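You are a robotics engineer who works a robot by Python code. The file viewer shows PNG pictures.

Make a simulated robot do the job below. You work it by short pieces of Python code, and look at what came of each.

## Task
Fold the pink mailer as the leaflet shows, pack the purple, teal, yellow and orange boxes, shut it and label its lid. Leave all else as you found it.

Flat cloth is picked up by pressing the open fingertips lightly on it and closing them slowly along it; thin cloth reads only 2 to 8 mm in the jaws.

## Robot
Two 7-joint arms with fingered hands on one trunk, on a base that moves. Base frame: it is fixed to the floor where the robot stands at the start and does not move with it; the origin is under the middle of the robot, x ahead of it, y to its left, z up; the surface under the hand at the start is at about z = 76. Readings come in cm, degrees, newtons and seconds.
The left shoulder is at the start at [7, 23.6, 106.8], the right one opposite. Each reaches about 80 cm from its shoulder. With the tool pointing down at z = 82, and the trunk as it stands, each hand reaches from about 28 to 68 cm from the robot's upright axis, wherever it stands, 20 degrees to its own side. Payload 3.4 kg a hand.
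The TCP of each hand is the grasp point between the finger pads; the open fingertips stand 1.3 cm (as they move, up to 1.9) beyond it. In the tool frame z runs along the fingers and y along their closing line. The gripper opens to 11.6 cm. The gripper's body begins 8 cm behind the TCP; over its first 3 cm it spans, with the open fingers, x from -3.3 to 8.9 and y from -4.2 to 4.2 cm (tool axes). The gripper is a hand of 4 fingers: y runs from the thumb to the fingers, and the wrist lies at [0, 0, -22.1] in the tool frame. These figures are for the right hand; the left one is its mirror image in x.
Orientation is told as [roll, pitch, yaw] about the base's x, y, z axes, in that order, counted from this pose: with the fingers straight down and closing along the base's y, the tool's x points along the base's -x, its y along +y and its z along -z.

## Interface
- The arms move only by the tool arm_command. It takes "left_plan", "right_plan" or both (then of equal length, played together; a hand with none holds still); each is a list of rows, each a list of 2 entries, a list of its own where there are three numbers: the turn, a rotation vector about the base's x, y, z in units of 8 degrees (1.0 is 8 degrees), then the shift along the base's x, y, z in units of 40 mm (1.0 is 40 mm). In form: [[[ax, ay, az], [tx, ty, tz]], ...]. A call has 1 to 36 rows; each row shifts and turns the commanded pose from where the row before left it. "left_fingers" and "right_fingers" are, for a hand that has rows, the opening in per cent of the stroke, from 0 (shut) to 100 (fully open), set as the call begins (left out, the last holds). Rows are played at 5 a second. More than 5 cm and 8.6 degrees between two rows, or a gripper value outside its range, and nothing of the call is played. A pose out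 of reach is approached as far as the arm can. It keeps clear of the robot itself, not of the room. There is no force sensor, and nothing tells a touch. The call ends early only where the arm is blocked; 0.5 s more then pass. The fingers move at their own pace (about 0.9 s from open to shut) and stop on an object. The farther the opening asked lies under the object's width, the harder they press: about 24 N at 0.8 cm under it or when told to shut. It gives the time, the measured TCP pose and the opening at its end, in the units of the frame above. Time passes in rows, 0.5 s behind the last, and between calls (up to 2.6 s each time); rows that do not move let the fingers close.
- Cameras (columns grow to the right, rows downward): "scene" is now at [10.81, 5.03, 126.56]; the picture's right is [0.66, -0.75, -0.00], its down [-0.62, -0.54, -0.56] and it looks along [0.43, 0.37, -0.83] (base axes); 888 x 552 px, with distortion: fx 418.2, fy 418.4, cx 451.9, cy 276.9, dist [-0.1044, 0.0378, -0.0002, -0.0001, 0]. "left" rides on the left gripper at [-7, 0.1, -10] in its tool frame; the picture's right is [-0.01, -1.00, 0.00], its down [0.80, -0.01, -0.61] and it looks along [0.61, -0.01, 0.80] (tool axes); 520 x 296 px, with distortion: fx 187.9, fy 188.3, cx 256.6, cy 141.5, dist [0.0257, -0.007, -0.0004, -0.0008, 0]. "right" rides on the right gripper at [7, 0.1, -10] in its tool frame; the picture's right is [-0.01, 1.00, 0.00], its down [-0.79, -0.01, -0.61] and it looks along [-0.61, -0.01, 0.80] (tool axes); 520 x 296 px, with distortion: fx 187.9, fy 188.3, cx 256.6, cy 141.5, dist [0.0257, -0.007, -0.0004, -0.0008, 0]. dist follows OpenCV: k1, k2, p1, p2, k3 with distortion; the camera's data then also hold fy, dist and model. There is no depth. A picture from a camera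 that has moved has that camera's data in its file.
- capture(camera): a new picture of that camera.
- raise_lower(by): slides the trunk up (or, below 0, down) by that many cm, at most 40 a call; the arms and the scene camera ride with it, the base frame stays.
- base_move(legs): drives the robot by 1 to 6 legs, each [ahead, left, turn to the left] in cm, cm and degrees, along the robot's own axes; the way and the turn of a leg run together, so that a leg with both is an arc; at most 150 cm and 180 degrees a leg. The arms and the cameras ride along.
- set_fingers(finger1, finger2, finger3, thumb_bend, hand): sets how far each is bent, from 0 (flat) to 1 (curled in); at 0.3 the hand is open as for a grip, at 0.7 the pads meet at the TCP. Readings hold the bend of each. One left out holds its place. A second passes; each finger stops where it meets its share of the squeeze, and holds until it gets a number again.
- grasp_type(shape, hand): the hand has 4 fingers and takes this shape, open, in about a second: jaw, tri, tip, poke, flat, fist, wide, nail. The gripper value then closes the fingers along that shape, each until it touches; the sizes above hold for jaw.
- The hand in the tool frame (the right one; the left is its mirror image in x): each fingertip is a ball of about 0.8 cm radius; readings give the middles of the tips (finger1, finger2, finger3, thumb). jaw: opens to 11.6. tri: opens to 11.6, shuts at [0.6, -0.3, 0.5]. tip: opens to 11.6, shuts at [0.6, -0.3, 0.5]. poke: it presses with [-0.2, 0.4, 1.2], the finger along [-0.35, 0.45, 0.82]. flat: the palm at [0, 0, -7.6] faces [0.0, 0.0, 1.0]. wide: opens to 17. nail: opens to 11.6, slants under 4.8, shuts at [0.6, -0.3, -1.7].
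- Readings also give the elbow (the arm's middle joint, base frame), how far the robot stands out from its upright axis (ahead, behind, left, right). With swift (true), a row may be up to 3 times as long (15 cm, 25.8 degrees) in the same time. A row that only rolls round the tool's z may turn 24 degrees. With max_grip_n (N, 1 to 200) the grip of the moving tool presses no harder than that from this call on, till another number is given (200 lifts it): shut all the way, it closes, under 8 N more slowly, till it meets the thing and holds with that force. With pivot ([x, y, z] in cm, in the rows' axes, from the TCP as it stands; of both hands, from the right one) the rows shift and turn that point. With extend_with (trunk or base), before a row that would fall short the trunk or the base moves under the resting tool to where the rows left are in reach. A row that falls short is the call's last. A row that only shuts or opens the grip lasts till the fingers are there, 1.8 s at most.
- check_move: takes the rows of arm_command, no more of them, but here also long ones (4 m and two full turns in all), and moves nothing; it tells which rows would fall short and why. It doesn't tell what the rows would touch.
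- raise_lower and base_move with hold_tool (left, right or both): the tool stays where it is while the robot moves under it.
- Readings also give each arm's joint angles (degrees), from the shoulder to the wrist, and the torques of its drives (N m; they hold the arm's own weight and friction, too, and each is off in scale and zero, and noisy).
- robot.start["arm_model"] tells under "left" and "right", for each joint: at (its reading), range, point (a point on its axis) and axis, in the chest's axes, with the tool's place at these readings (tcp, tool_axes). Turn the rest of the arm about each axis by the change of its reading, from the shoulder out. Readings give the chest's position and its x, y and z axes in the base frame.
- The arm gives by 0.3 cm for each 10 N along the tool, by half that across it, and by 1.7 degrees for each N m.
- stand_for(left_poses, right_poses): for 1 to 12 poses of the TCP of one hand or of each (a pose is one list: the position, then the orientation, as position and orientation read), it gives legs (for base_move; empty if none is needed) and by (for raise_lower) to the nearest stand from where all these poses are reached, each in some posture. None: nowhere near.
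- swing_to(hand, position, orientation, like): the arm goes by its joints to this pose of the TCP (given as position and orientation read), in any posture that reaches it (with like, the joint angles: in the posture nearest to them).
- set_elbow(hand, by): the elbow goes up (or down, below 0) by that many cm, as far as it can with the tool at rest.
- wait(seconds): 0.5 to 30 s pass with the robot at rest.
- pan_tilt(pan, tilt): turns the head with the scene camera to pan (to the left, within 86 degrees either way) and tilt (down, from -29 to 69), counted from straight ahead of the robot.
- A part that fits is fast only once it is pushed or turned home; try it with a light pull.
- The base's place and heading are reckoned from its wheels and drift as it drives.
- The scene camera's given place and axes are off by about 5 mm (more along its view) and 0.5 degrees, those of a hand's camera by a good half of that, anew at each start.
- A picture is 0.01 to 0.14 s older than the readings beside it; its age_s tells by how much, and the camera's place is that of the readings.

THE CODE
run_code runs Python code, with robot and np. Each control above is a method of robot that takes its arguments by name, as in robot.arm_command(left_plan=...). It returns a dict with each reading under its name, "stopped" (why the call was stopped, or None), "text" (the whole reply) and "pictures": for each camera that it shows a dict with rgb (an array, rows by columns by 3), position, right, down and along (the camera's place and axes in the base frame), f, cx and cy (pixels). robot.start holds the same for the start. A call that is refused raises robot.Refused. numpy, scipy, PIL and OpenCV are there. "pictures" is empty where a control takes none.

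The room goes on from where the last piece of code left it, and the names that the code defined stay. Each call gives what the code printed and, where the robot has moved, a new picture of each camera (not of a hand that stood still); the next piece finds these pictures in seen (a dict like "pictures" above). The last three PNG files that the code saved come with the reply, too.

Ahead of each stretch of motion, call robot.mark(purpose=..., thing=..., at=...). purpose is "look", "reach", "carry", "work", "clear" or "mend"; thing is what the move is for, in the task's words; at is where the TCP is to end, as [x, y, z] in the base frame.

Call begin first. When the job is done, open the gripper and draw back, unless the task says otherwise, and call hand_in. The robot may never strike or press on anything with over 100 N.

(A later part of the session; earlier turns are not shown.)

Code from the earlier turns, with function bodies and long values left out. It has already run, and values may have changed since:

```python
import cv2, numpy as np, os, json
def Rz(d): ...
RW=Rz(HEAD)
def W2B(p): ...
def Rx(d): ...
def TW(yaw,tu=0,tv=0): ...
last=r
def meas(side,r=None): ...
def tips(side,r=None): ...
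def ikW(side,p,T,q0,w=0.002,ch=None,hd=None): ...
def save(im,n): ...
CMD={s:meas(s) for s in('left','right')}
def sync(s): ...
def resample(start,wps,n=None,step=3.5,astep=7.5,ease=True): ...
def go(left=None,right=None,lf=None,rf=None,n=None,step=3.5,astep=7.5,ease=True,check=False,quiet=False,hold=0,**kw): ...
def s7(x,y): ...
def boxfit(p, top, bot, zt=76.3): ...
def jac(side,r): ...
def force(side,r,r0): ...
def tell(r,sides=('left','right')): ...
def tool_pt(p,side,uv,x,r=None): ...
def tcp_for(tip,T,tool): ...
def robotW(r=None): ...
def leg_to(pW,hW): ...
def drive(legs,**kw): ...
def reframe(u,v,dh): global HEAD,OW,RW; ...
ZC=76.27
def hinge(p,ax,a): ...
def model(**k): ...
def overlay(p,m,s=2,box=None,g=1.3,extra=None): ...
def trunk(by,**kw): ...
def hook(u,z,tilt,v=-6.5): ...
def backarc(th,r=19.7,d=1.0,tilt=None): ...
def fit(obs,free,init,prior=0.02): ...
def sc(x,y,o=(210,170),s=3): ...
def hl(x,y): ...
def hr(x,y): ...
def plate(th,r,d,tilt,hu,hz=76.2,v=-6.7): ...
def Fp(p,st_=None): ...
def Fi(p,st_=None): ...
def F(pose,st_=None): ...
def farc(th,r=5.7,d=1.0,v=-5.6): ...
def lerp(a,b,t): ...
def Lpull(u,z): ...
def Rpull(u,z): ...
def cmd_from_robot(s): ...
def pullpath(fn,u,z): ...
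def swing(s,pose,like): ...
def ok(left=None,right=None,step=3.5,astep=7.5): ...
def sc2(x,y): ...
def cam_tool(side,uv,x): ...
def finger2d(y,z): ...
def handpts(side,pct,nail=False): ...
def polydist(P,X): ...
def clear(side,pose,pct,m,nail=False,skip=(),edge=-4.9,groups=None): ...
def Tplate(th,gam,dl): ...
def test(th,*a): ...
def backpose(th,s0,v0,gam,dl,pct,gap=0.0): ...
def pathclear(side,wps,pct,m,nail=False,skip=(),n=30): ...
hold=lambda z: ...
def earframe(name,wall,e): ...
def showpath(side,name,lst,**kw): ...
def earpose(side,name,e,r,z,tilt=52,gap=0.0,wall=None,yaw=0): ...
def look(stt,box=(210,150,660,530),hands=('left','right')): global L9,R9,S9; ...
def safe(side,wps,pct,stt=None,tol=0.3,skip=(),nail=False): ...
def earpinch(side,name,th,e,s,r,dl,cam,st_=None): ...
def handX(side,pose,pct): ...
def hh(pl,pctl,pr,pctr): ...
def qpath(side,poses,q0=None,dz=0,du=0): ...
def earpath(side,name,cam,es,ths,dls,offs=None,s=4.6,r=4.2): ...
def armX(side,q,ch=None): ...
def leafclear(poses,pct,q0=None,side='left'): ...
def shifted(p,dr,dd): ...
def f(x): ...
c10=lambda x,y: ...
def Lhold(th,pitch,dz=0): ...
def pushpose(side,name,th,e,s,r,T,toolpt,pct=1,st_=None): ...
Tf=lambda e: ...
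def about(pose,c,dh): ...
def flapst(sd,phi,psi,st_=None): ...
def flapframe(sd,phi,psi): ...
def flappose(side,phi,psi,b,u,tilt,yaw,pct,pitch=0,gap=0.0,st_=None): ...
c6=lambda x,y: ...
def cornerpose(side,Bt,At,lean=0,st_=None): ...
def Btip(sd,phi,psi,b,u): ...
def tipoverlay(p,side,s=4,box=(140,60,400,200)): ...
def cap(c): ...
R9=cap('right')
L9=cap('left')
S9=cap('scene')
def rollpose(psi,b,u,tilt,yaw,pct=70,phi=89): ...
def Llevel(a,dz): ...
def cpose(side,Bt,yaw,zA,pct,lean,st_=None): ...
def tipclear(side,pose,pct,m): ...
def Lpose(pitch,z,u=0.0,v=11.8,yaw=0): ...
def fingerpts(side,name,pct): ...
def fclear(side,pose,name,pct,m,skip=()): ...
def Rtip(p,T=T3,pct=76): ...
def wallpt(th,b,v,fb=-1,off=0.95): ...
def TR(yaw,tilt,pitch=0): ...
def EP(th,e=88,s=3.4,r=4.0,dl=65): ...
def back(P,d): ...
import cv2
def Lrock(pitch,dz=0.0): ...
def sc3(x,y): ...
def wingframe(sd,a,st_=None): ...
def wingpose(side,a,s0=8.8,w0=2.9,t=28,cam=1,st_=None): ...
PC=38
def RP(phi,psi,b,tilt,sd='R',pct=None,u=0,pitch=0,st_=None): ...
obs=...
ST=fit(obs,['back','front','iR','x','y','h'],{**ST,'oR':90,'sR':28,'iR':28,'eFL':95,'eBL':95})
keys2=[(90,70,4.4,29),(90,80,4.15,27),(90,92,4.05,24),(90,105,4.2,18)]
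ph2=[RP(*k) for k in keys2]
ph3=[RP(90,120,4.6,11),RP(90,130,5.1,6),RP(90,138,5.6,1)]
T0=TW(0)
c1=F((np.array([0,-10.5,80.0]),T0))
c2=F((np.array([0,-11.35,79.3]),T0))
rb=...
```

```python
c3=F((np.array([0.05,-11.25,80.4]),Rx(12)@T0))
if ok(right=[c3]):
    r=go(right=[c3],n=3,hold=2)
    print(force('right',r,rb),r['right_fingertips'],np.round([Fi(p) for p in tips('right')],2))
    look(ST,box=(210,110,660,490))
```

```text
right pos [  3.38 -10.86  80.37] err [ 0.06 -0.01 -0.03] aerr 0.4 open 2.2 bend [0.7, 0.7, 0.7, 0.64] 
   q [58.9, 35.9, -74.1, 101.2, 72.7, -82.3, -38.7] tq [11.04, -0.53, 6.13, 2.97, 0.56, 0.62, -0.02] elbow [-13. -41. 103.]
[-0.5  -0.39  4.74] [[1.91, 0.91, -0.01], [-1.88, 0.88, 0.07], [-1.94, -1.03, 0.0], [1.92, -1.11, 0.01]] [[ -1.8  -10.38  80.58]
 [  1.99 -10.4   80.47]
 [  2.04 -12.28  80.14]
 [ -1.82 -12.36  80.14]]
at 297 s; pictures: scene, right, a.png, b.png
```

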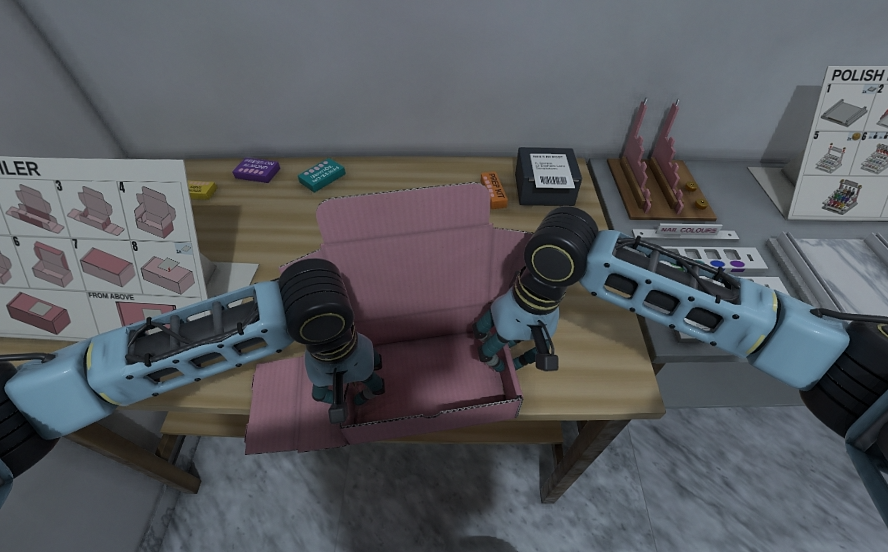

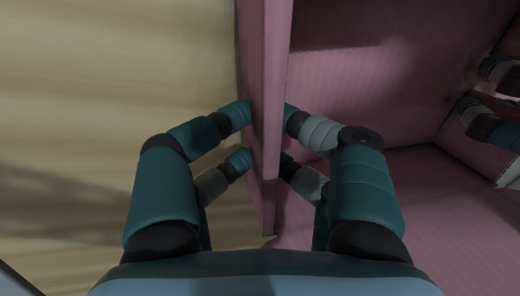

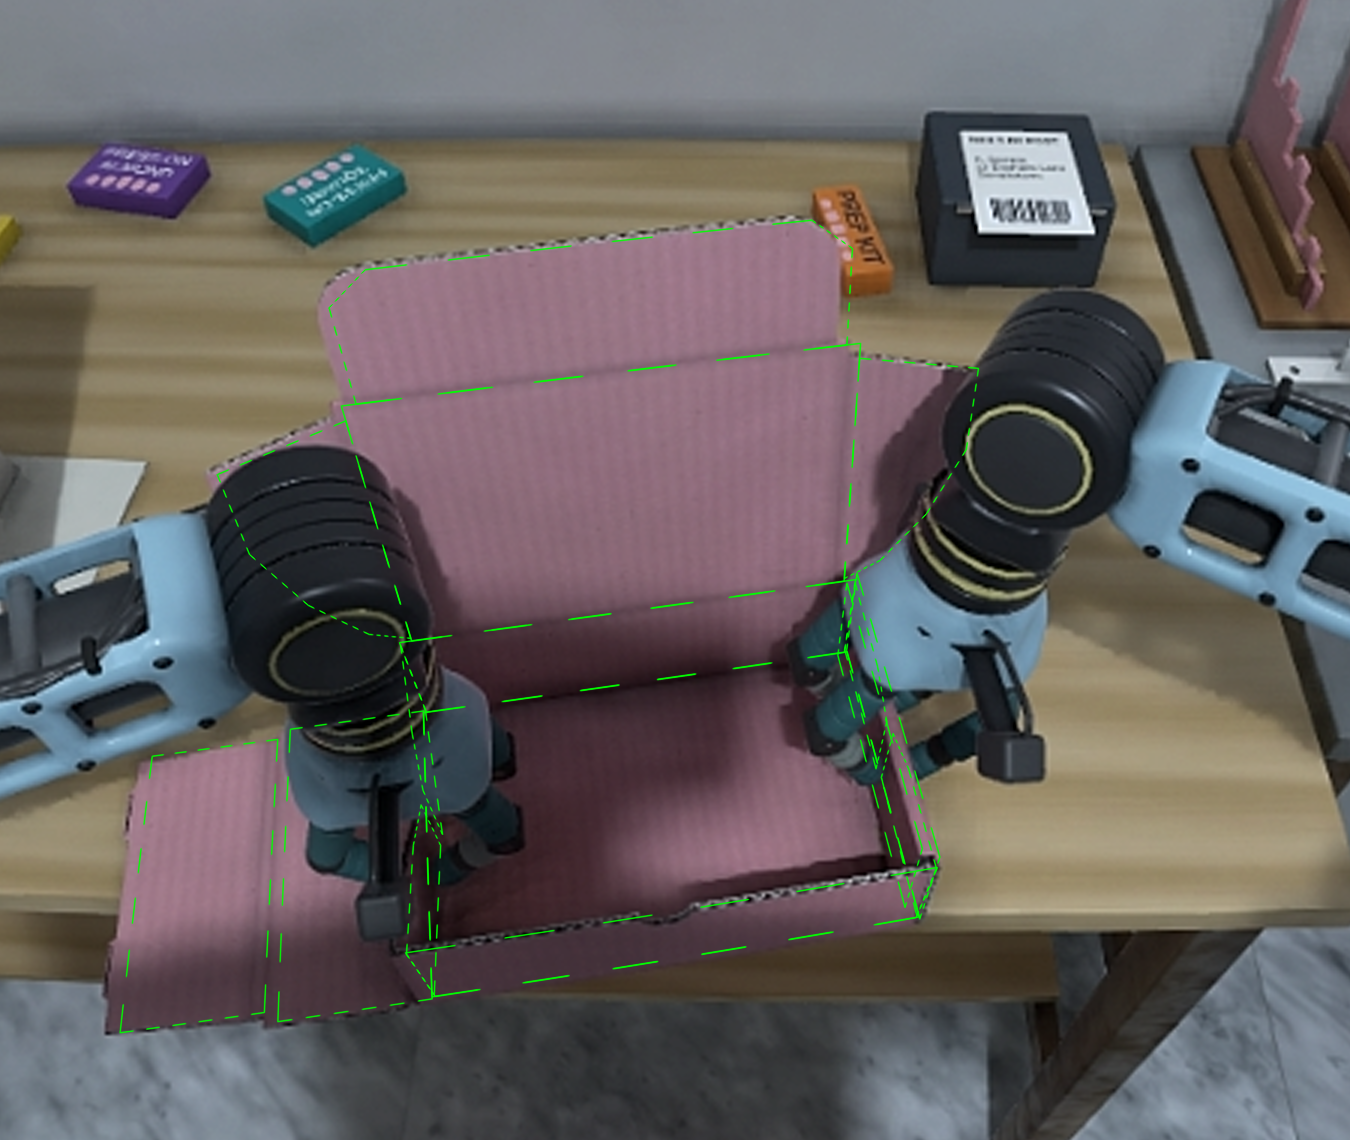

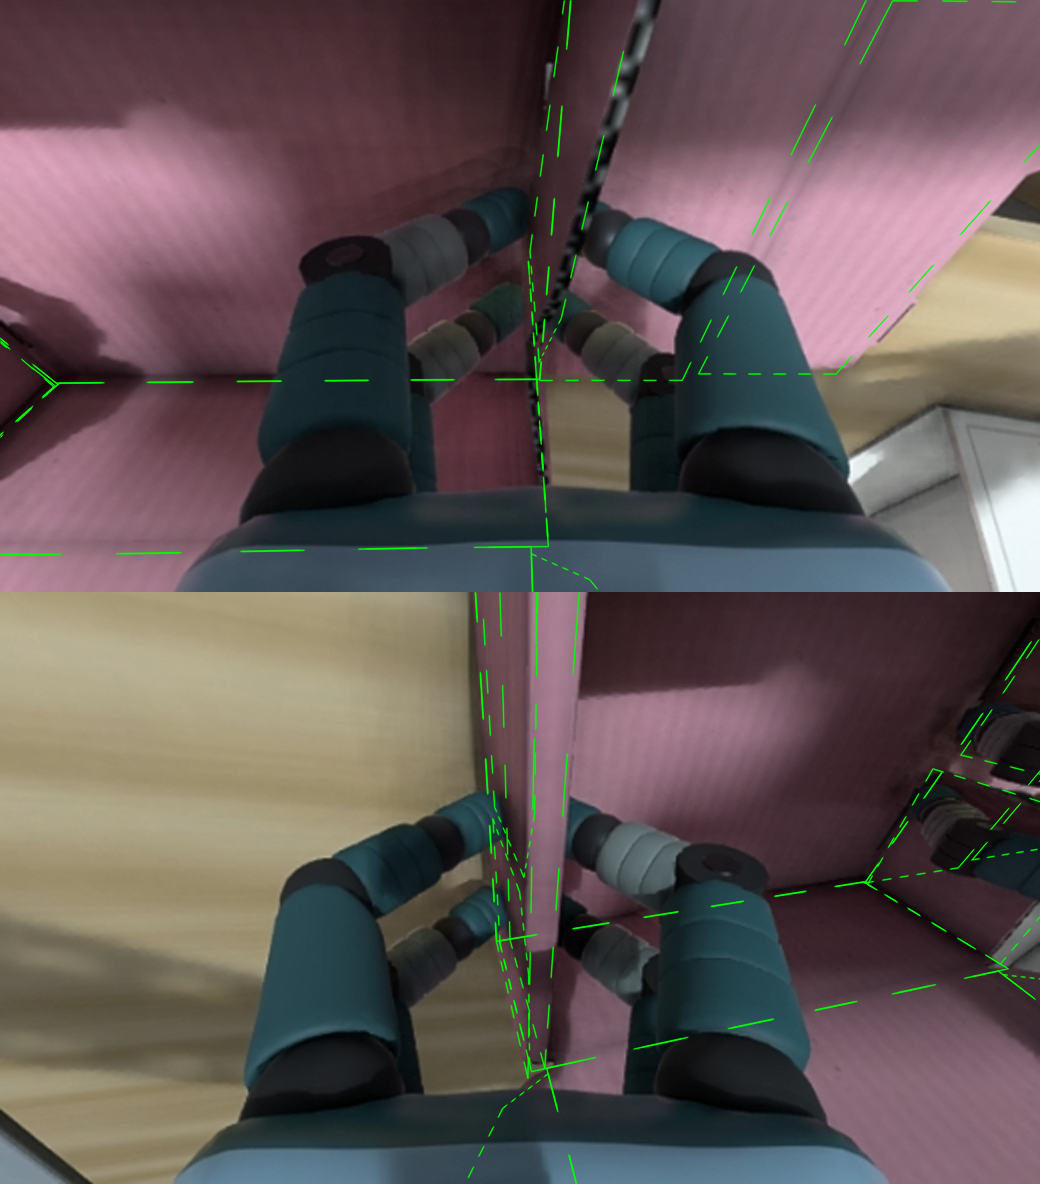

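```python
c4=F((np.array([0.05,-11.25,79.55]),Rx(-5)@T0))
if ok(right=[c4]):
    r=go(right=[c4],n=4,hold=1)
    print(force('right',r,rb),r['right_fingertips'],np.round([Fi(p) for p in tips('right')],2))
    print([k for k in r if k not in('pictures','text')]);print(r['text'][:200])
    look(ST,box=(210,110,660,490))
    Lz=cap('left');save(np.clip(cv2.resize(Lz['rgb'][90:250,0:130],None,fx=6,fy=6,interpolation=cv2.INTER_CUBIC).astype(float)*2.2,0,255).astype(np.uint8),'c.png')
```

```text
right pos [  3.32 -10.74  80.23] err [0.01 0.11 0.68] aerr 0.5 open 2.21 bend [0.71, 0.71, 0.69, 0.63] 
   q [65.1, 26.6, -82.3, 98.1, 65.0, -93.2, -29.7] tq [7.76, -0.75, 2.36, 0.69, 0.1, 0.51, -0.03] elbow [-10. -37. 104.]
[ 1.05 -0.19 -7.28] [[1.89, 0.85, -0.11], [-1.97, 0.85, -0.14], [-1.87, -1.23, 0.12], [1.92, -1.25, 0.06]] [[ -1.81 -10.28  80.26]
 [  2.05 -10.29  80.31]
 [  1.94 -12.38  80.22]
 [ -1.85 -12.38  80.26]]
['stopped', 'clock', 'left_position', 'left_orientation', 'left_opening', 'left_shape', 'left_bend', 'left_fingertips', 'left_joint angles', 'left_joint torques', 'left_elbow', 'right_position', 'right_orientation', 'right_opening', 'right_shape', 'right_bend', 'right_fingertips', 'right_joint angles', 'right_joint torques', 'right_elbow', "right joints allow a turn about the tool's z of", 'trunk travel left (down, up)', 'robot x, y, heading', 'stands out', 'chest position', 'chest axes', 'head pan, tilt']
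clock: 298.4
left_position: [20.38, 28.6, 77.83]
left_orientation: [-0.4, 2.1, -150.3]
left_opening: 0.0
left_shape: fingers
left_bend: [0.72, 0.72, 0.7, 0.66]
left_fingertips: [[-1.86, 0.65, 0.14], [
at 298 s; pictures: scene, right, a.png, b.png, c.png
```

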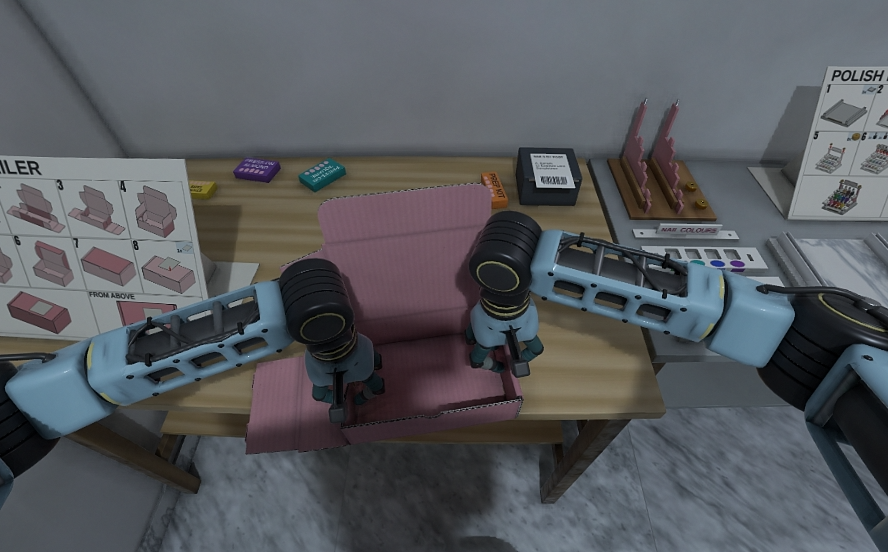

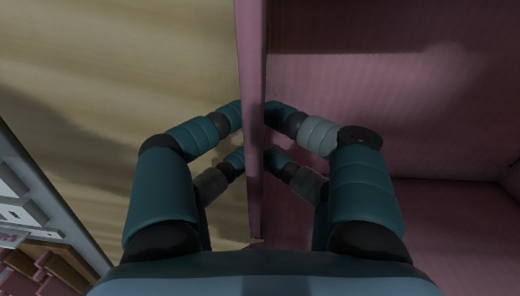

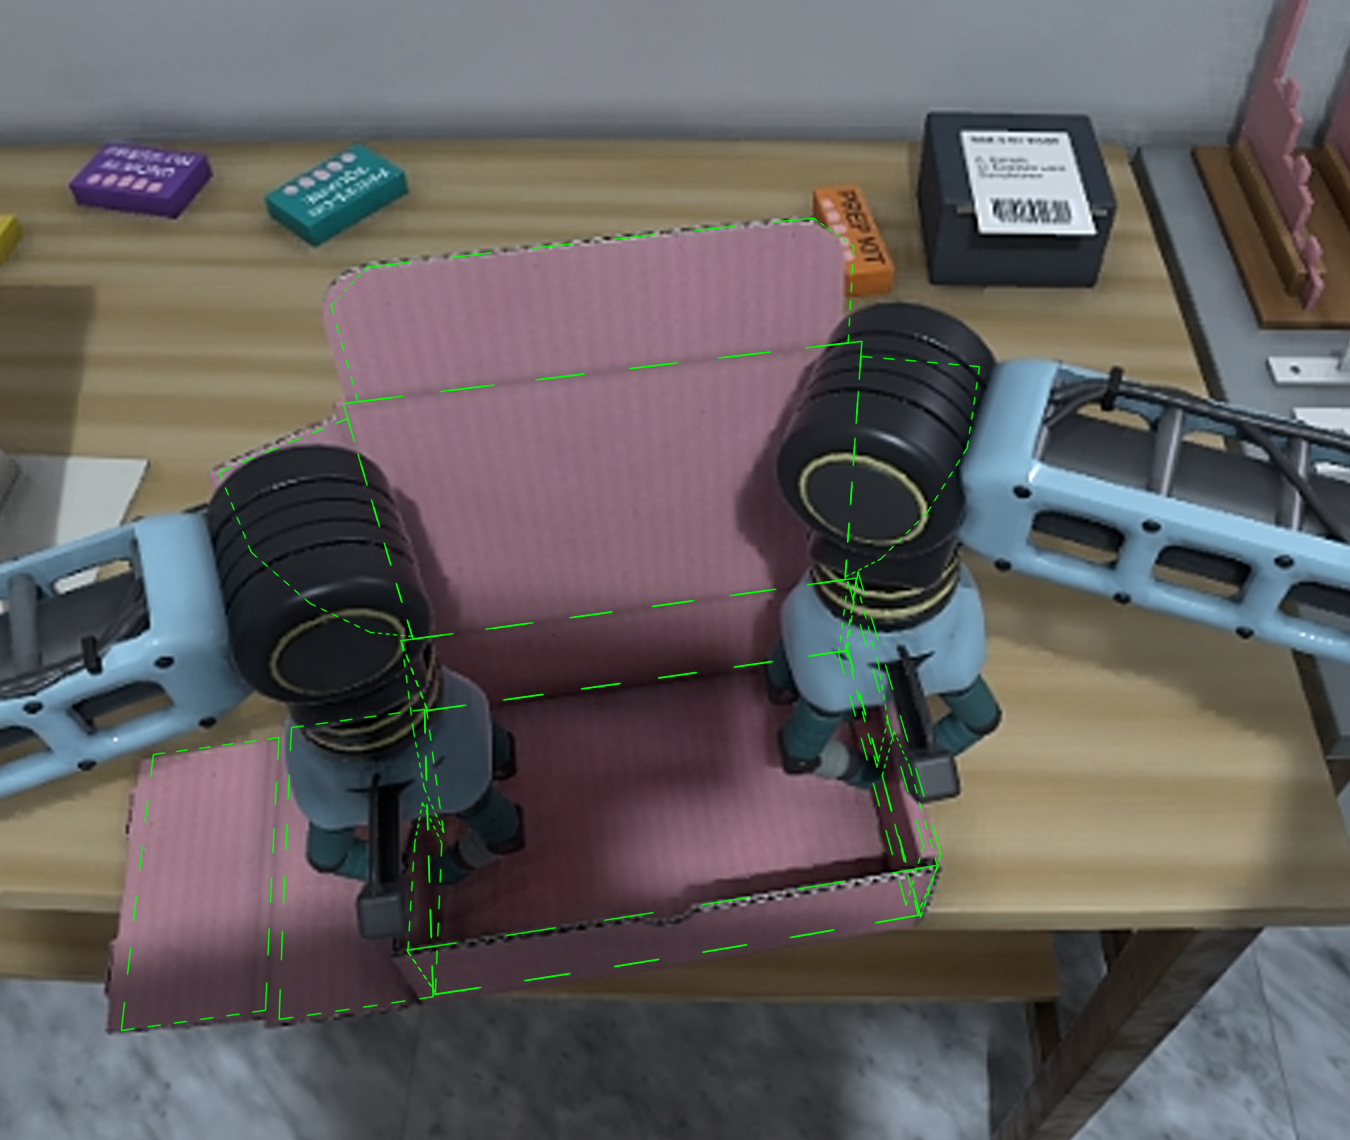

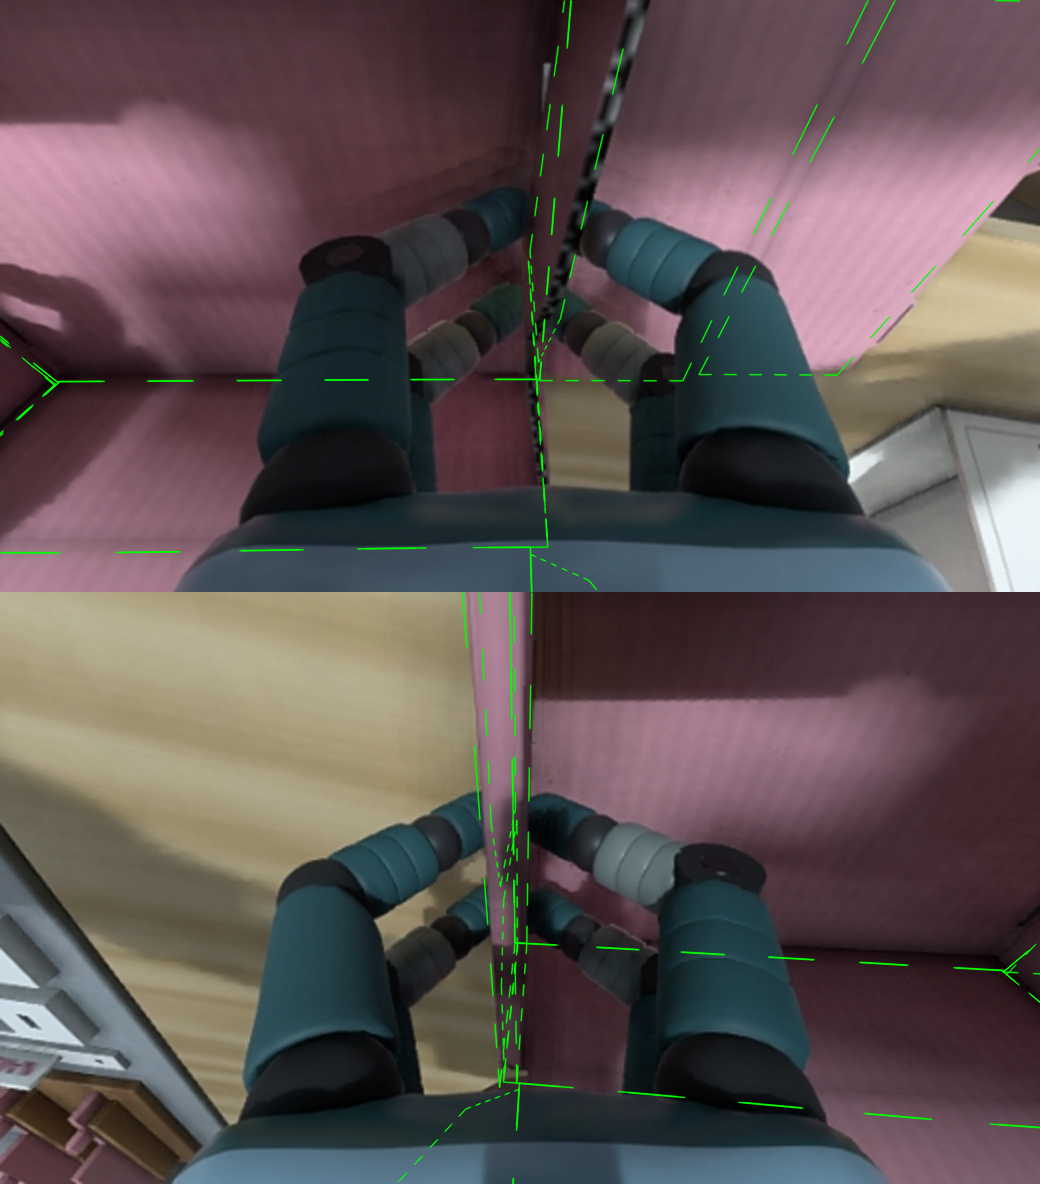

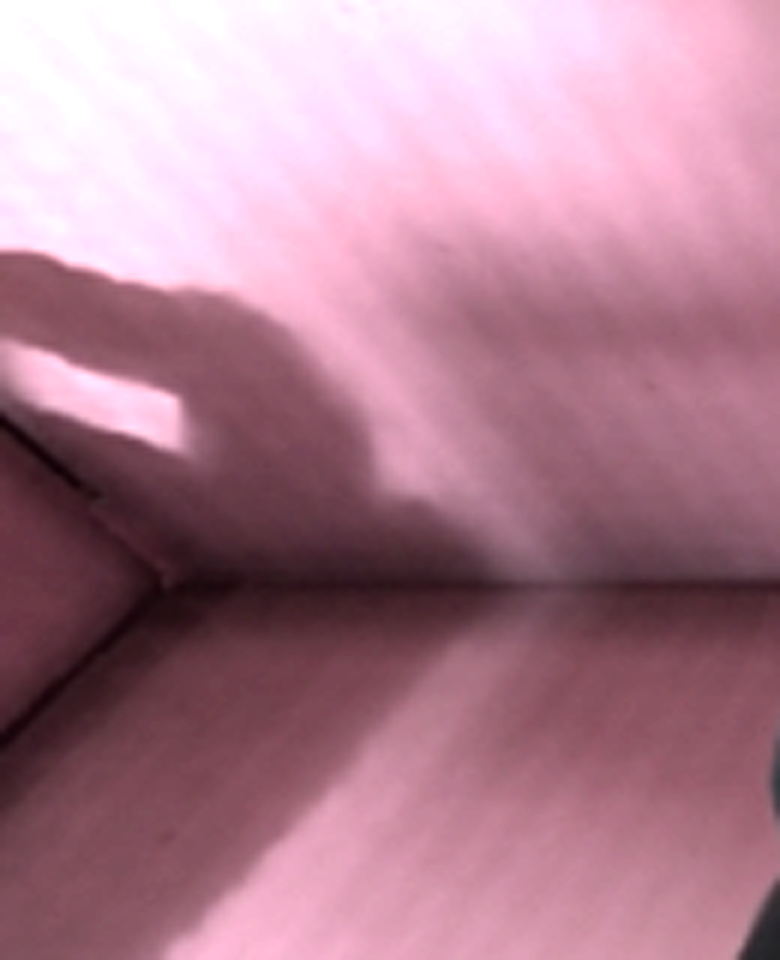

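```python
c5=F((np.array([0.05,-11.1,80.6]),T0))
robot.mark(purpose='clear',thing='pink mailer right side wall',at=W2B(c5[0]).tolist())
r=go(right=[c5],rf=42,n=2,hold=2)
print(r['right_fingertips'])
look(ST,box=(210,110,660,490))
Lz=cap('left');save(np.clip(cv2.resize(Lz['rgb'][90:250,0:130],None,fx=6,fy=6,interpolation=cv2.INTER_CUBIC).astype(float)*2.2,0,255).astype(np.uint8),'c.png')
```

```text
right pos [  3.25 -10.71  80.61] err [-0.04 -0.01  0.01] aerr 0.2 open 4.86 bend [0.54, 0.54, 0.53, 0.53] 
   q [64.2, 29.4, -80.0, 100.3, 67.1, -90.9, -31.0] tq [10.91, -0.34, 5.73, 1.93, 0.03, -0.05, 0.02] elbow [-10. -38. 104.]
[[1.95, 3.17, 0.51], [-1.85, 3.13, 0.42], [-1.89, -3.26, 0.51], [2.02, -3.3, 0.4]]
at 300 s; pictures: scene, right, a.png, b.png, c.png
```

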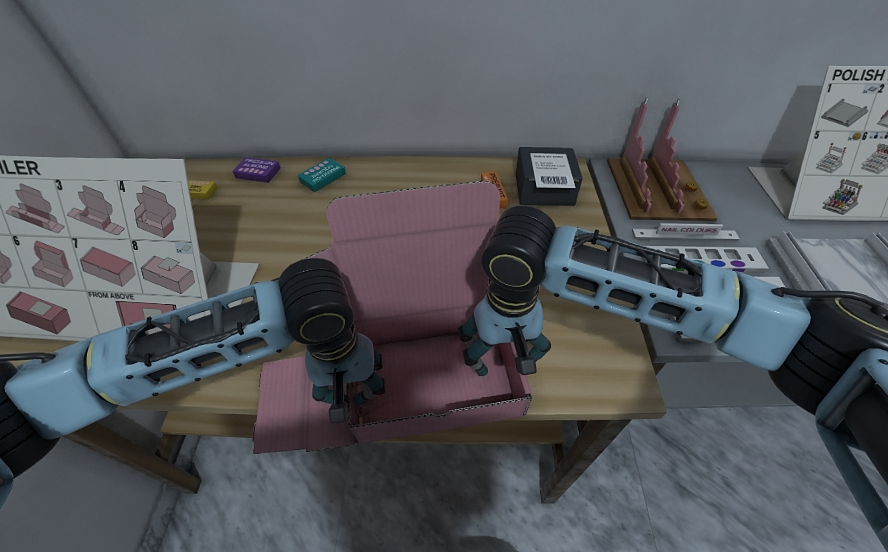

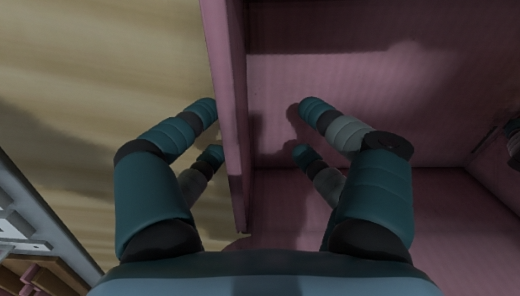

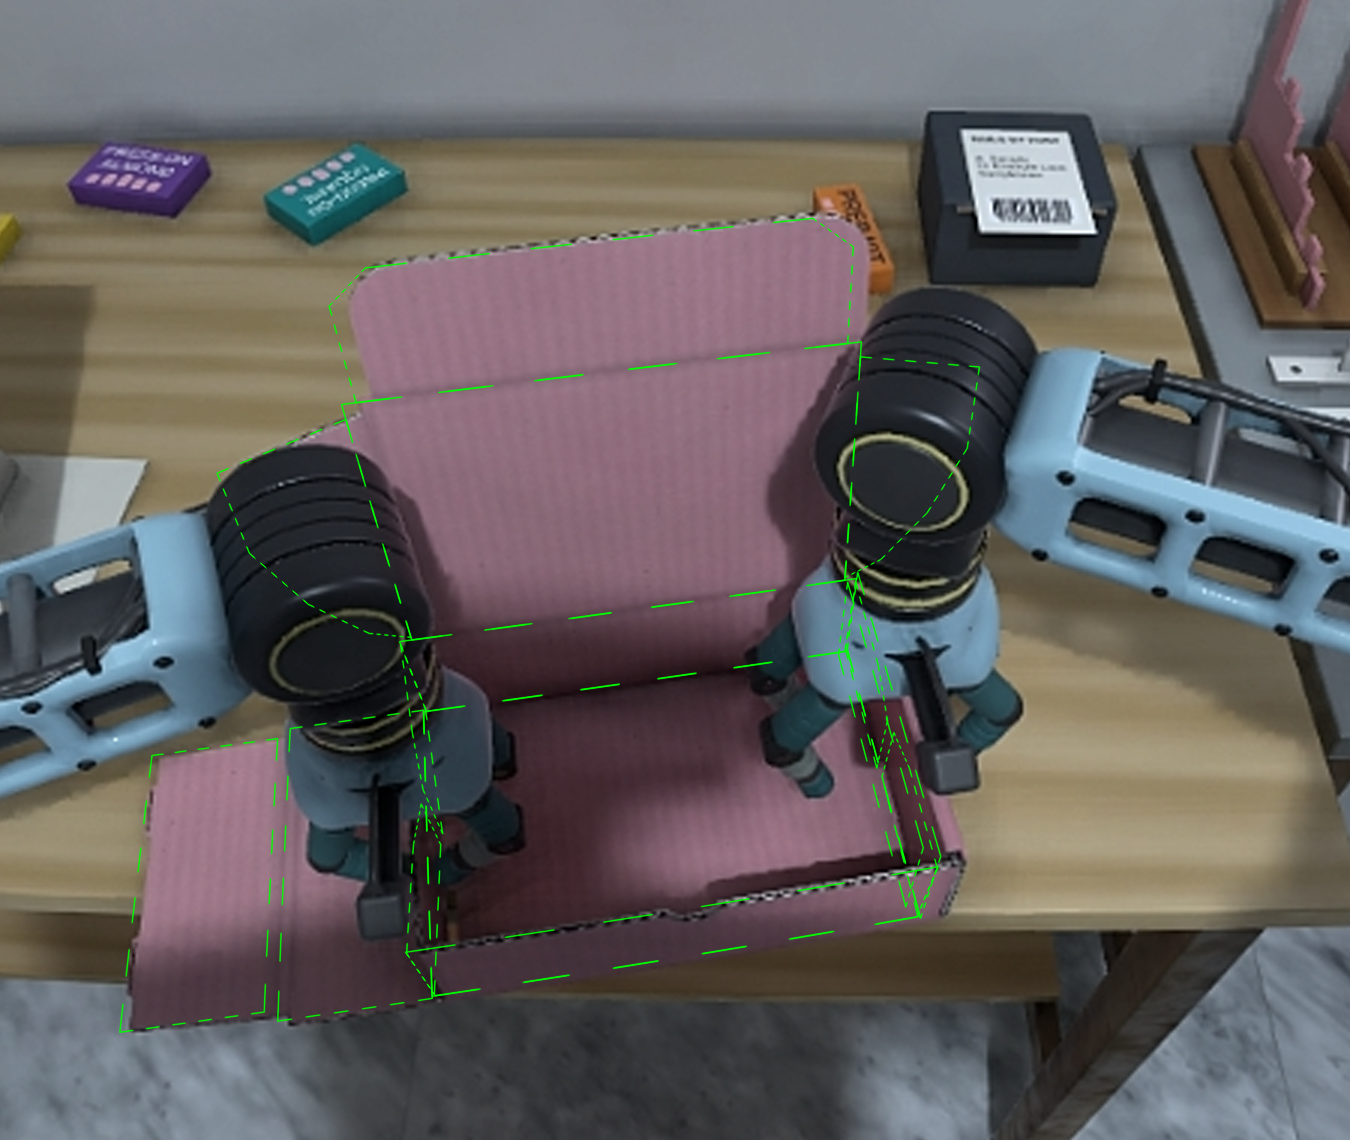

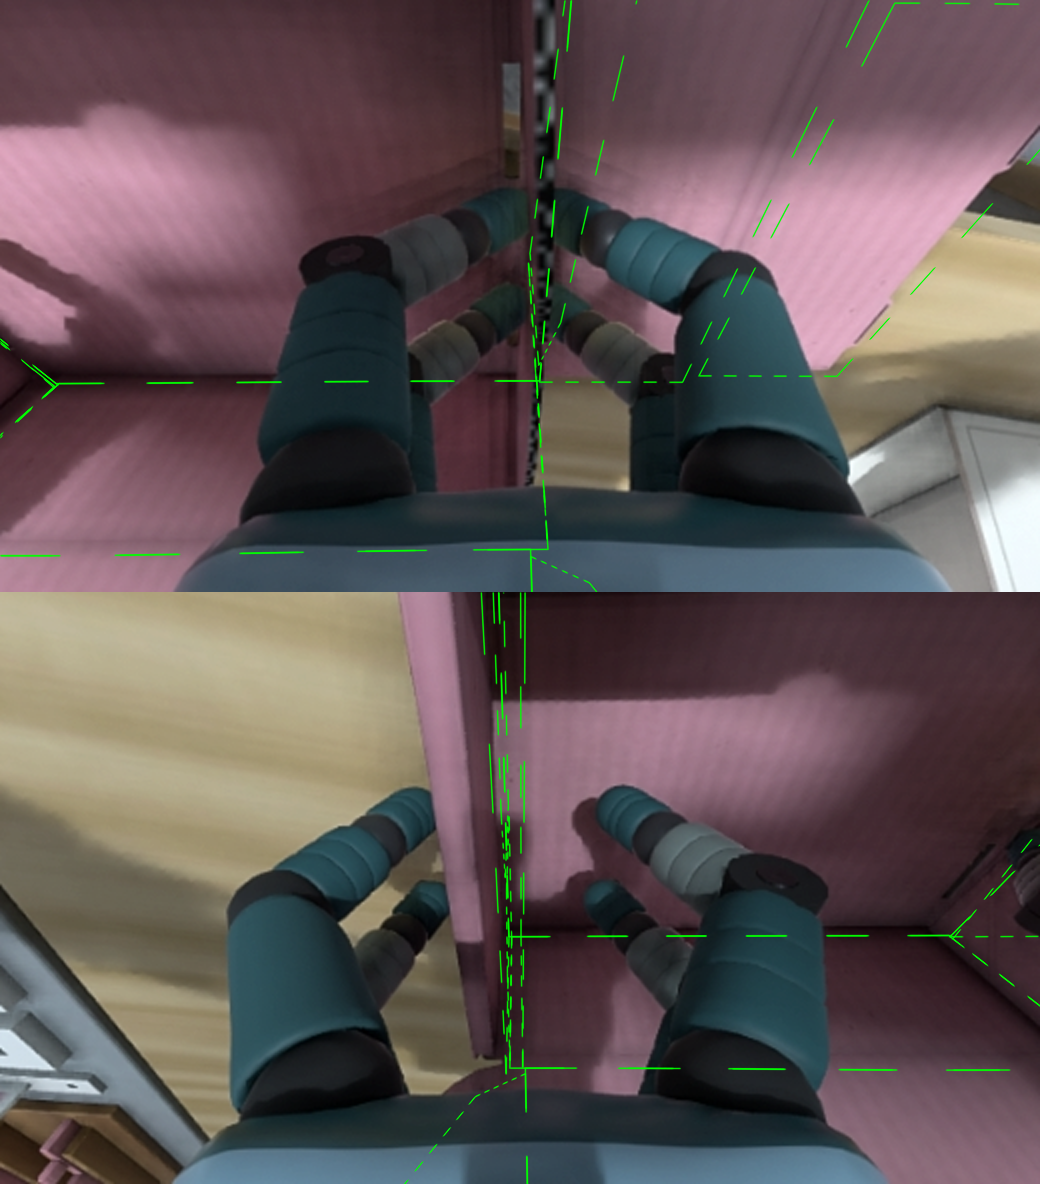

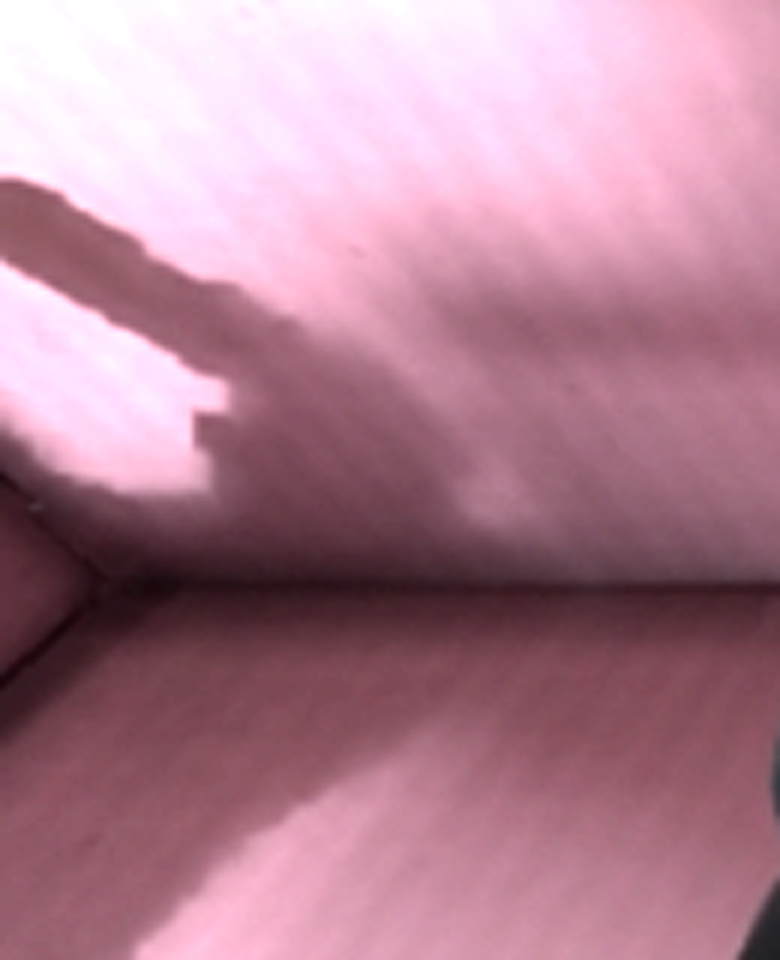

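```python
obs=[(S9,'lid',1,sc3(361,401)),(S9,'tuck',2,sc3(385,266)),(S9,'tuck',3,sc3(835,213)),(S9,'front',2,sc3(957,860)),(S9,'front',1,sc3(420,950)),(S9,'iL',1,sc3(129,1029)),(S9,'front',3,sc3(940,915)),(S9,'front',0,sc3(443,1000)),(L9,'back',0,hl(516,375)),(R9,'back',0,hr(928,926))]
ST=fit(obs,['back','front','x','y','h'],{**ST,'eFL':88,'eBL':88})
S2={**ST,'eFL':63,'eBL':63,'front':85,'back':85}
hk=[]
for k in [(0,0,5.5,46),(12,5,5.3,44),(25,10,5.2,41),(45,18,5.0,38),(65,26,5.0,35),(80,32,5.0,32),(88,36,5.0,30)]:
    P,g,n_,oth=flappose('left',k[0],k[1],k[2],-5.0,k[3],13,70,st_=S2);hk.append(P)
    print(k,Fi(P[0]).round(1),P[0].round(1),g,n_,oth)
print(qpath('left',hk)[0].round(),leafclear(hk,70))
def RH(tilt,vA=3.5,press=0.0,u=0.0,lift=0.0):
    T=Rx(tilt)@TW(0);return F((tcp_for([u,vA,ZC+0.8-press+lift],T,[0,-6.6,0.5]),T))
m=model(**S2)
for t in(13,16,30):
    P=RH(t);print(t,Fi(P[0]).round(1),'B',Fi(P[0]+P[1]@[0,6.6,0.5]).round(1),[fclear('right',P,n,100,m) for n in('fB','rB')],{k:v for k,v in clear('right',P,100,m).items() if k in('body','cam','wrist')},[hh(h_,70,P,100) for h_ in hk])
print(qpath('right',[RH(13,lift=8),RH(13),RH(30)]))
```

```text
{'x': 1.1, 'tip': 0.0, 'back': 91.2, 'y': -0.7, 'h': 10.3, 'lid': -8, 'front': 89.3, 'eFL': 88, 'eFR': 90, 'eBR': 90, 'wR': -7.7, 'eBL': 88, 'oR': 90, 'sR': 90, 'iR': 90} res [0.6 1.2 1.1 1.3 1.2 2.3 2.  3.  1.4 3. ]
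(0, 0, 5.5, 46) [-7.7 28.2 70.5] [-11.5  25.6  70.5] mid+ 2.55 {}
(12, 5, 5.3, 44) [-7.7 28.2 74.5] [-11.5  25.7  74.5] mid+ 1.9 {}
(25, 10, 5.2, 41) [-7.8 27.2 78.5] [-11.4  24.7  78.5] mid+ 1.4 {}
(45, 18, 5.0, 38) [-7.8 23.8 83.2] [-10.8  21.3  83.2] tip+ 0.95 {}
(65, 26, 5.0, 35) [-7.8 19.4 85.9] [-10.1  17.   85.9] tip+ 0.95 {}
(80, 32, 5.0, 32) [-7.8 15.7 86.7] [-9.4 13.3 86.7] tip+ 0.95 {}
(88, 36, 5.0, 30) [-7.9 13.6 86.6] [-9.1 11.3 86.6] tip+ 0.95 {}
[[ -19.   89.  -41.  108.  164.  -24. -129.]
 [   5.   98.  -63.  117.  164.  -22. -125.]
 [   1.  107.  -56.  126.  161.  -19. -116.]
 [  -8.  119.  -41.  138.  162.  -13. -105.]
 [ -18.  129.  -23.  144.  164.   -6.  -93.]
 [ -28.  138.   -6.  144.  164.   -3.  -79.]
 [ -32.  145.    2.  144.  164.    1.  -71.]] (13.7, 1.06)
13 [ 0.   9.8 79. ] B [ 0.  16.4 80. ] [(-1.0, 'eFL'), (-1.0, 'eBL')] {'body': (5.0, 'eBL'), 'wrist': (5.9, 'tuck'), 'cam': (3.9, 'lid')} [9.6, 7.8, 6.5, 5.6, 3.7, 1.2, -0.4]
16 [ 0.   9.7 79.4] B [ 0.  16.2 80.7] [(-0.9, 'eFL'), (-0.9, 'eBL')] {'body': (5.6, 'eBL'), 'wrist': (5.9, 'tuck'), 'cam': (3.9, 'lid')} [10.1, 8.2, 6.6, 5.5, 3.7, 1.4, 0.2]
30 [ 0.   9.  80.8] B [-0.  14.9 83.7] [(0.6, 'eFL'), (0.5, 'eBL')] {'body': (5.6, 'lid'), 'wrist': (5.8, 'lid'), 'cam': (4.0, 'lid')} [12.9, 10.5, 8.0, 4.9, 3.6, 2.1, 1.3]
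(array([[ 66.82,   0.82, -75.96,  85.07,  69.97, -88.46, -20.38],
       [ 60.42,   0.72, -81.66,  79.48,  64.86, -79.81, -24.08],
       [ 53.98,  12.66, -74.5 ,  89.63,  70.06, -69.15, -31.47]]), 0.0)
at 300 s; pictures: none, as the robot has not moved
```

```python
def qp(side,poses,q0=None,d=(0,0,0)):
    q=np.array(last[side+'_joint angles'] if q0 is None else q0,float);out=[];errs=[]
    ch=np.array(last['chest position'],float)+RW@np.array(d,float);pv=CMD[side] if q0 is None else poses[0]
    for p in poses:
        for pp in resample(pv,[p],4,ease=False): q,err,pts=ikW(side,pp[0],pp[1],q,ch=ch)
        out.append(q.copy());errs.append(np.max(np.abs(err)));pv=p
    return np.array(out),round(float(max(errs)),2)
print([(j['range']) for j in robot.start['arm_model']['left']['joints']] if 'joints' in robot.start['arm_model']['left'] else robot.start['arm_model']['left'])
KH=[(0,0,5.5,46),(12,5,5.3,44),(25,10,5.2,41),(45,18,5.0,38),(65,26,5.0,35),(80,32,5.0,32),(88,36,5.0,30)]
upL=(CMD['left'][0]+[0,0,9],CMD['left'][1])
for yaw,pitch in((13,0),(0,-12),(8,-18)):
    hk=[flappose('left',k[0],k[1],k[2],-5.0,k[3],yaw,70,pitch=pitch,st_=S2) for k in KH]
    print('yaw',yaw,'pitch',pitch,[h_[3] for h_ in hk[:2]])
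    for d in((0,0,0),(0,0,10),(-5,8,0),(-3,8,6)):
        Q,e=qp('left',[upL]+[h_[0] for h_ in hk],d=d);print('  ',d,e,'q2',Q[:,1].round(),'q4',Q[:,3].round(),'q5',Q[:,4].round())
for d in((0,0,0),(0,0,10),(-5,8,0),(-3,8,6)):
    Q,e=qp('right',[RH(13,lift=8),RH(13),RH(30)],d=d);print('R',d,e,Q.round().tolist())
```

```text
{'at': [-23.28, 71.0, 44.1, 121.13, 84.22, -115.38, 109.04], 'range': [[-66.0, 170.0], [-23.0, 147.0], [-147.0, 147.0], [2.0, 144.0], [-164.0, 164.0], [-115.0, 115.0], [-172.0, 172.0]], 'point': [[6.78, 16.75, 0.05], [6.78, 23.44, 0.06], [5.73, 31.2, -2.38], [5.92, 49.96, -7.16], [15.25, 49.75, -3.23], [32.85, 43.65, 5.65], [32.87, 43.66, 0.15]], 'axis': [[0.0, -1.0, -0.0016], [0.9194, 0.0006, -0.3933], [0.128, -0.946, 0.2978], [0.3728, -0.2323, -0.8983], [-0.8529, 0.2956, -0.4304], [-0.3262, -0.9453, -0.0029], [-0.0029, -0.0021, 1.0]], 'slides': [False, False, False, False, False, False, False], 'tcp': [32.91, 43.69, -16.49], 'tool_axes': [[-1.0, -0.0001, -0.0029], [-0.0001, 1.0, 0.0021], [0.0029, 0.0021, -1.0]]}
yaw 13 pitch 0 [{}, {}]
   (0, 0, 0) 1.06 q2 [ 45.  89.  98. 106. 116. 127. 137. 146.] q4 [122. 108. 117. 126. 138. 144. 144. 144.] q5 [ 68. 164. 160. 151. 145. 147. 145. 137.]
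   (0, 0, 10) 0.0 q2 [44. 63. 73. 85. 93. 88. 75. 66.] q4 [115.  85.  97. 109. 123. 132. 135. 135.] q5 [ 56. 135. 138. 138. 111.  73.  60.  54.]
   (-5, 8, 0) 0.01 q2 [26. 76. 83. 88. 86. 72. 59. 52.] q4 [103. 111. 120. 128. 136. 139. 138. 136.] q5 [ 64. 114. 107.  94.  80.  70.  63.  60.]
   (-3, 8, 6) 0.01 q2 [27. 64. 73. 80. 80. 69. 57. 50.] q4 [104. 101. 111. 121. 131. 136. 136. 134.] q5 [ 58. 112. 105.  88.  69.  59.  52.  48.]
yaw 0 pitch -12 [{'cam': (0.2, 'table')}, {}]
   (0, 0, 0) 0.0 q2 [45. 79. 86. 92. 95. 90. 81. 75.] q4 [122.  92. 101. 110. 121. 127. 130. 130.] q5 [ 68. 135. 134. 130. 124. 114. 104.  99.]
   (0, 0, 10) 0.0 q2 [44. 59. 68. 76. 81. 78. 72. 68.] q4 [115.  67.  81.  94. 107. 116. 119. 120.] q5 [ 56. 126. 126. 123. 115. 104.  93.  88.]
   (-5, 8, 0) 0.0 q2 [26. 65. 71. 74. 73. 64. 55. 50.] q4 [103.  93. 102. 110. 118. 121. 120. 119.] q5 [ 64. 115. 114. 111. 105.  97.  91.  87.]
   (-3, 8, 6) 0.0 q2 [27. 58. 65. 71. 71. 65. 57. 51.] q4 [104.  84.  95. 105. 115. 119. 120. 118.] q5 [ 58. 115. 113. 109. 101.  92.  85.  81.]
yaw 8 pitch -18 [{'cam': (0.5, 'table')}, {}]
   (0, 0, 0) 0.0 q2 [45. 80. 87. 92. 95. 90. 81. 75.] q4 [122.  92. 101. 110. 120. 127. 129. 129.] q5 [ 68. 137. 136. 132. 126. 117. 107. 102.]
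   (0, 0, 10) 0.0 q2 [44. 59. 68. 76. 81. 78. 72. 68.] q4 [115.  68.  81.  93. 107. 115. 119. 119.] q5 [ 56. 127. 127. 125. 118. 107.  97.  91.]
   (-5, 8, 0) 0.0 q2 [26. 65. 71. 75. 73. 65. 56. 51.] q4 [103.  94. 102. 110. 118. 121. 120. 118.] q5 [ 64. 116. 116. 113. 107.  99.  93.  90.]
   (-3, 8, 6) 0.0 q2 [27. 59. 66. 71. 71. 65. 57. 52.] q4 [104.  85.  95. 105. 115. 119. 119. 118.] q5 [ 58. 116. 115. 111. 104.  94.  87.  84.]
R (0, 0, 0) 0.0 [[67.0, 1.0, -76.0, 85.0, 70.0, -88.0, -20.0], [60.0, 1.0, -82.0, 79.0, 65.0, -80.0, -24.0], [54.0, 13.0, -75.0, 90.0, 70.0, -69.0, -31.0]]
R (0, 0, 10) 0.0 [[58.0, 0.0, -82.0, 77.0, 62.0, -78.0, -26.0], [52.0, -3.0, -86.0, 65.0, 59.0, -69.0, -32.0], [47.0, 9.0, -79.0, 76.0, 67.0, -59.0, -42.0]]
R (-5, 8, 0) 0.0 [[68.0, 14.0, -74.0, 88.0, 74.0, -88.0, -30.0], [61.0, 13.0, -79.0, 83.0, 69.0, -80.0, -34.0], [55.0, 23.0, -70.0, 88.0, 78.0, -71.0, -44.0]]
R (-3, 8, 6) 0.0 [[62.0, 15.0, -78.0, 90.0, 69.0, -82.0, -29.0], [56.0, 13.0, -82.0, 81.0, 64.0, -73.0, -34.0], [50.0, 23.0, -74.0, 86.0, 75.0, -64.0, -46.0]]
at 300 s; pictures: none, as the robot has not moved
```

```python
def handP(side,pose,pcts):
    A=np.vstack([fingerpts(side,n,p) for n,p in zip(('fB','rB','rA','fA'),pcts)]+[handpts(side,50)[g] for g in('body','wrist','cam')])
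    return pose[0]+A[:,:3]@pose[1].T,A[:,3]
def hh2(pl,pcl,pr,pcr):
    X,a=handP('left',pl,pcl);Y,b=handP('right',pr,pcr);return round(float((np.linalg.norm(X[:,None]-Y[None],axis=2)-a[:,None]-b[None]).min()),1)
def pclear(side,pose,pcts,m,names):
    X,a=handP(side,pose,pcts);return {n:round(float((polydist(m[n],X)-a-0.12).min()),1) for n in names}
KH=[(0,0,5.6,48,-4),(12,5,5.3,45,-8),(25,10,5.2,42,-12),(45,18,5.0,38,-17),(65,26,5.0,36,-18),(78,31,5.0,34,-18),(86,35,5.0,33,-18)]
hk=[flappose('left',k[0],k[1],k[2],-4.8,k[3],10,70,pitch=k[4],st_=S2) for k in KH]
for k,h_ in zip(KH,hk):
    mm=model(**flapst('L',k[0],k[1],S2))
    print(k,Fi(h_[0][0]).round(1),h_[1:],tipclear('left',h_[0],70,{'iL':mm['iL']})['fB'],[(t,hh2(h_[0],[70]*4,RH(t,4.2),[-15,-15,100,100]),pclear('right',RH(t,4.2),[-15,-15,100,100],mm,('oL','iL'))) for t in(13,28)])
HK=[h_[0] for h_ in hk]
Q,e=qp('left',[upL]+HK);print(e,Q.round(),leafclear(HK,70))
print([ (t,Fi(RH(t,4.2)[0]+RH(t,4.2)[1]@[0,-0.1,0.1]).round(1)) for t in(13,28)])
```

```text
(0, 0, 5.6, 48, -4) [-7.3 28.4 70.7] ('mid+', np.float64(2.25), {}) ([-8.6, 24.6, 74.1], 1.5, 'iL') [(13, 13.7, {'oL': 1.9, 'iL': 8.3}), (28, 15.0, {'oL': 3.6, 'iL': 9.5})]
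(12, 5, 5.3, 45, -8) [-7.3 28.5 74.7] ('mid+', np.float64(1.85), {}) ([-8.6, 24.6, 78.0], 1.0, 'iL') [(13, 12.0, {'oL': 1.9, 'iL': 7.4}), (28, 13.7, {'oL': 3.6, 'iL': 8.8})]
(25, 10, 5.2, 42, -12) [-7.3 27.5 78.9] ('mid+', np.float64(1.25), {}) ([-8.6, 23.5, 82.1], 0.5, 'iL') [(13, 9.7, {'oL': 1.9, 'iL': 6.1}), (28, 11.9, {'oL': 3.6, 'iL': 7.9})]
(45, 18, 5.0, 38, -17) [-7.2 24.3 83.6] ('tip+', np.float64(0.95), {}) ([-8.5, 20.2, 86.7], 0.4, 'iL') [(13, 6.4, {'oL': 1.7, 'iL': 3.7}), (28, 8.0, {'oL': 3.2, 'iL': 5.9})]
(65, 26, 5.0, 36, -18) [-7.2 19.9 86.3] ('tip+', np.float64(0.95), {}) ([-8.5, 15.7, 89.3], 0.6, 'iL') [(13, 2.9, {'oL': 1.1, 'iL': 1.1}), (28, 4.4, {'oL': 2.4, 'iL': 3.0})]
(78, 31, 5.0, 34, -18) [-7.2 16.6 87. ] ('tip+', np.float64(0.95), {}) ([-8.5, 12.4, 89.8], 0.8, 'iL') [(13, 0.9, {'oL': -0.5, 'iL': -1.2}), (28, 2.4, {'oL': 1.7, 'iL': 0.7})]
(86, 35, 5.0, 33, -18) [-7.2 14.5 87. ] ('tip+', np.float64(0.95), {}) ([-8.5, 10.2, 89.7], 1.0, 'iL') [(13, -0.1, {'oL': -1.1, 'iL': -1.3}), (28, 1.3, {'oL': 0.8, 'iL': -1.0})]
0.0 [[  57.   45.  -65.  122.   68. -101.  -11.]
 [  19.   87.  -76.  102.  158.  -35. -124.]
 [  22.   93.  -73.  109.  146.  -39. -109.]
 [  24.   97.  -67.  115.  137.  -44.  -94.]
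 [  27.   97.  -58.  122.  127.  -53.  -74.]
 [  30.   91.  -53.  127.  118.  -57.  -56.]
 [  33.   84.  -52.  130.  110.  -60.  -44.]
 [  35.   79.  -52.  130.  105.  -62.  -37.]] (12.1, 0.01)
[(13, array([-0. , 10.4, 78.9])), (28, array([-0. ,  9.8, 80.5]))]
at 300 s; pictures: none, as the robot has not moved
```

```python
upL=(CMD['left'][0]+Rz(ST['h'])@[0,1.0,7.8],CMD['left'][1])
if ok(left=[upL]):
    robot.mark(purpose='clear',thing='pink mailer left ears',at=W2B(upL[0]).tolist())
    r=go(left=[],lf=70,n=3,quiet=True)
    print(r['left_bend'])
    if max(r['left_bend'])<0.5: r=go(left=[upL],n=4)
    look(S2,box=(210,110,660,490))
```

```text
[0.42, 0.42, 0.42, 0.43]
left pos [-1.43 11.52 85.75] err [ 0.11 -0.03 -0.  ] aerr 0.3 open 7.98 bend [0.42, 0.42, 0.42, 0.43] 
   q [56.6, 46.8, -66.4, 122.2, 67.7, -99.8, -11.8] tq [11.8, 1.62, 4.7, 3.0, 0.03, -0.12, -0.09] elbow [-16.  38. 104.]
at 304 s; pictures: scene, left, a.png, b.png
```

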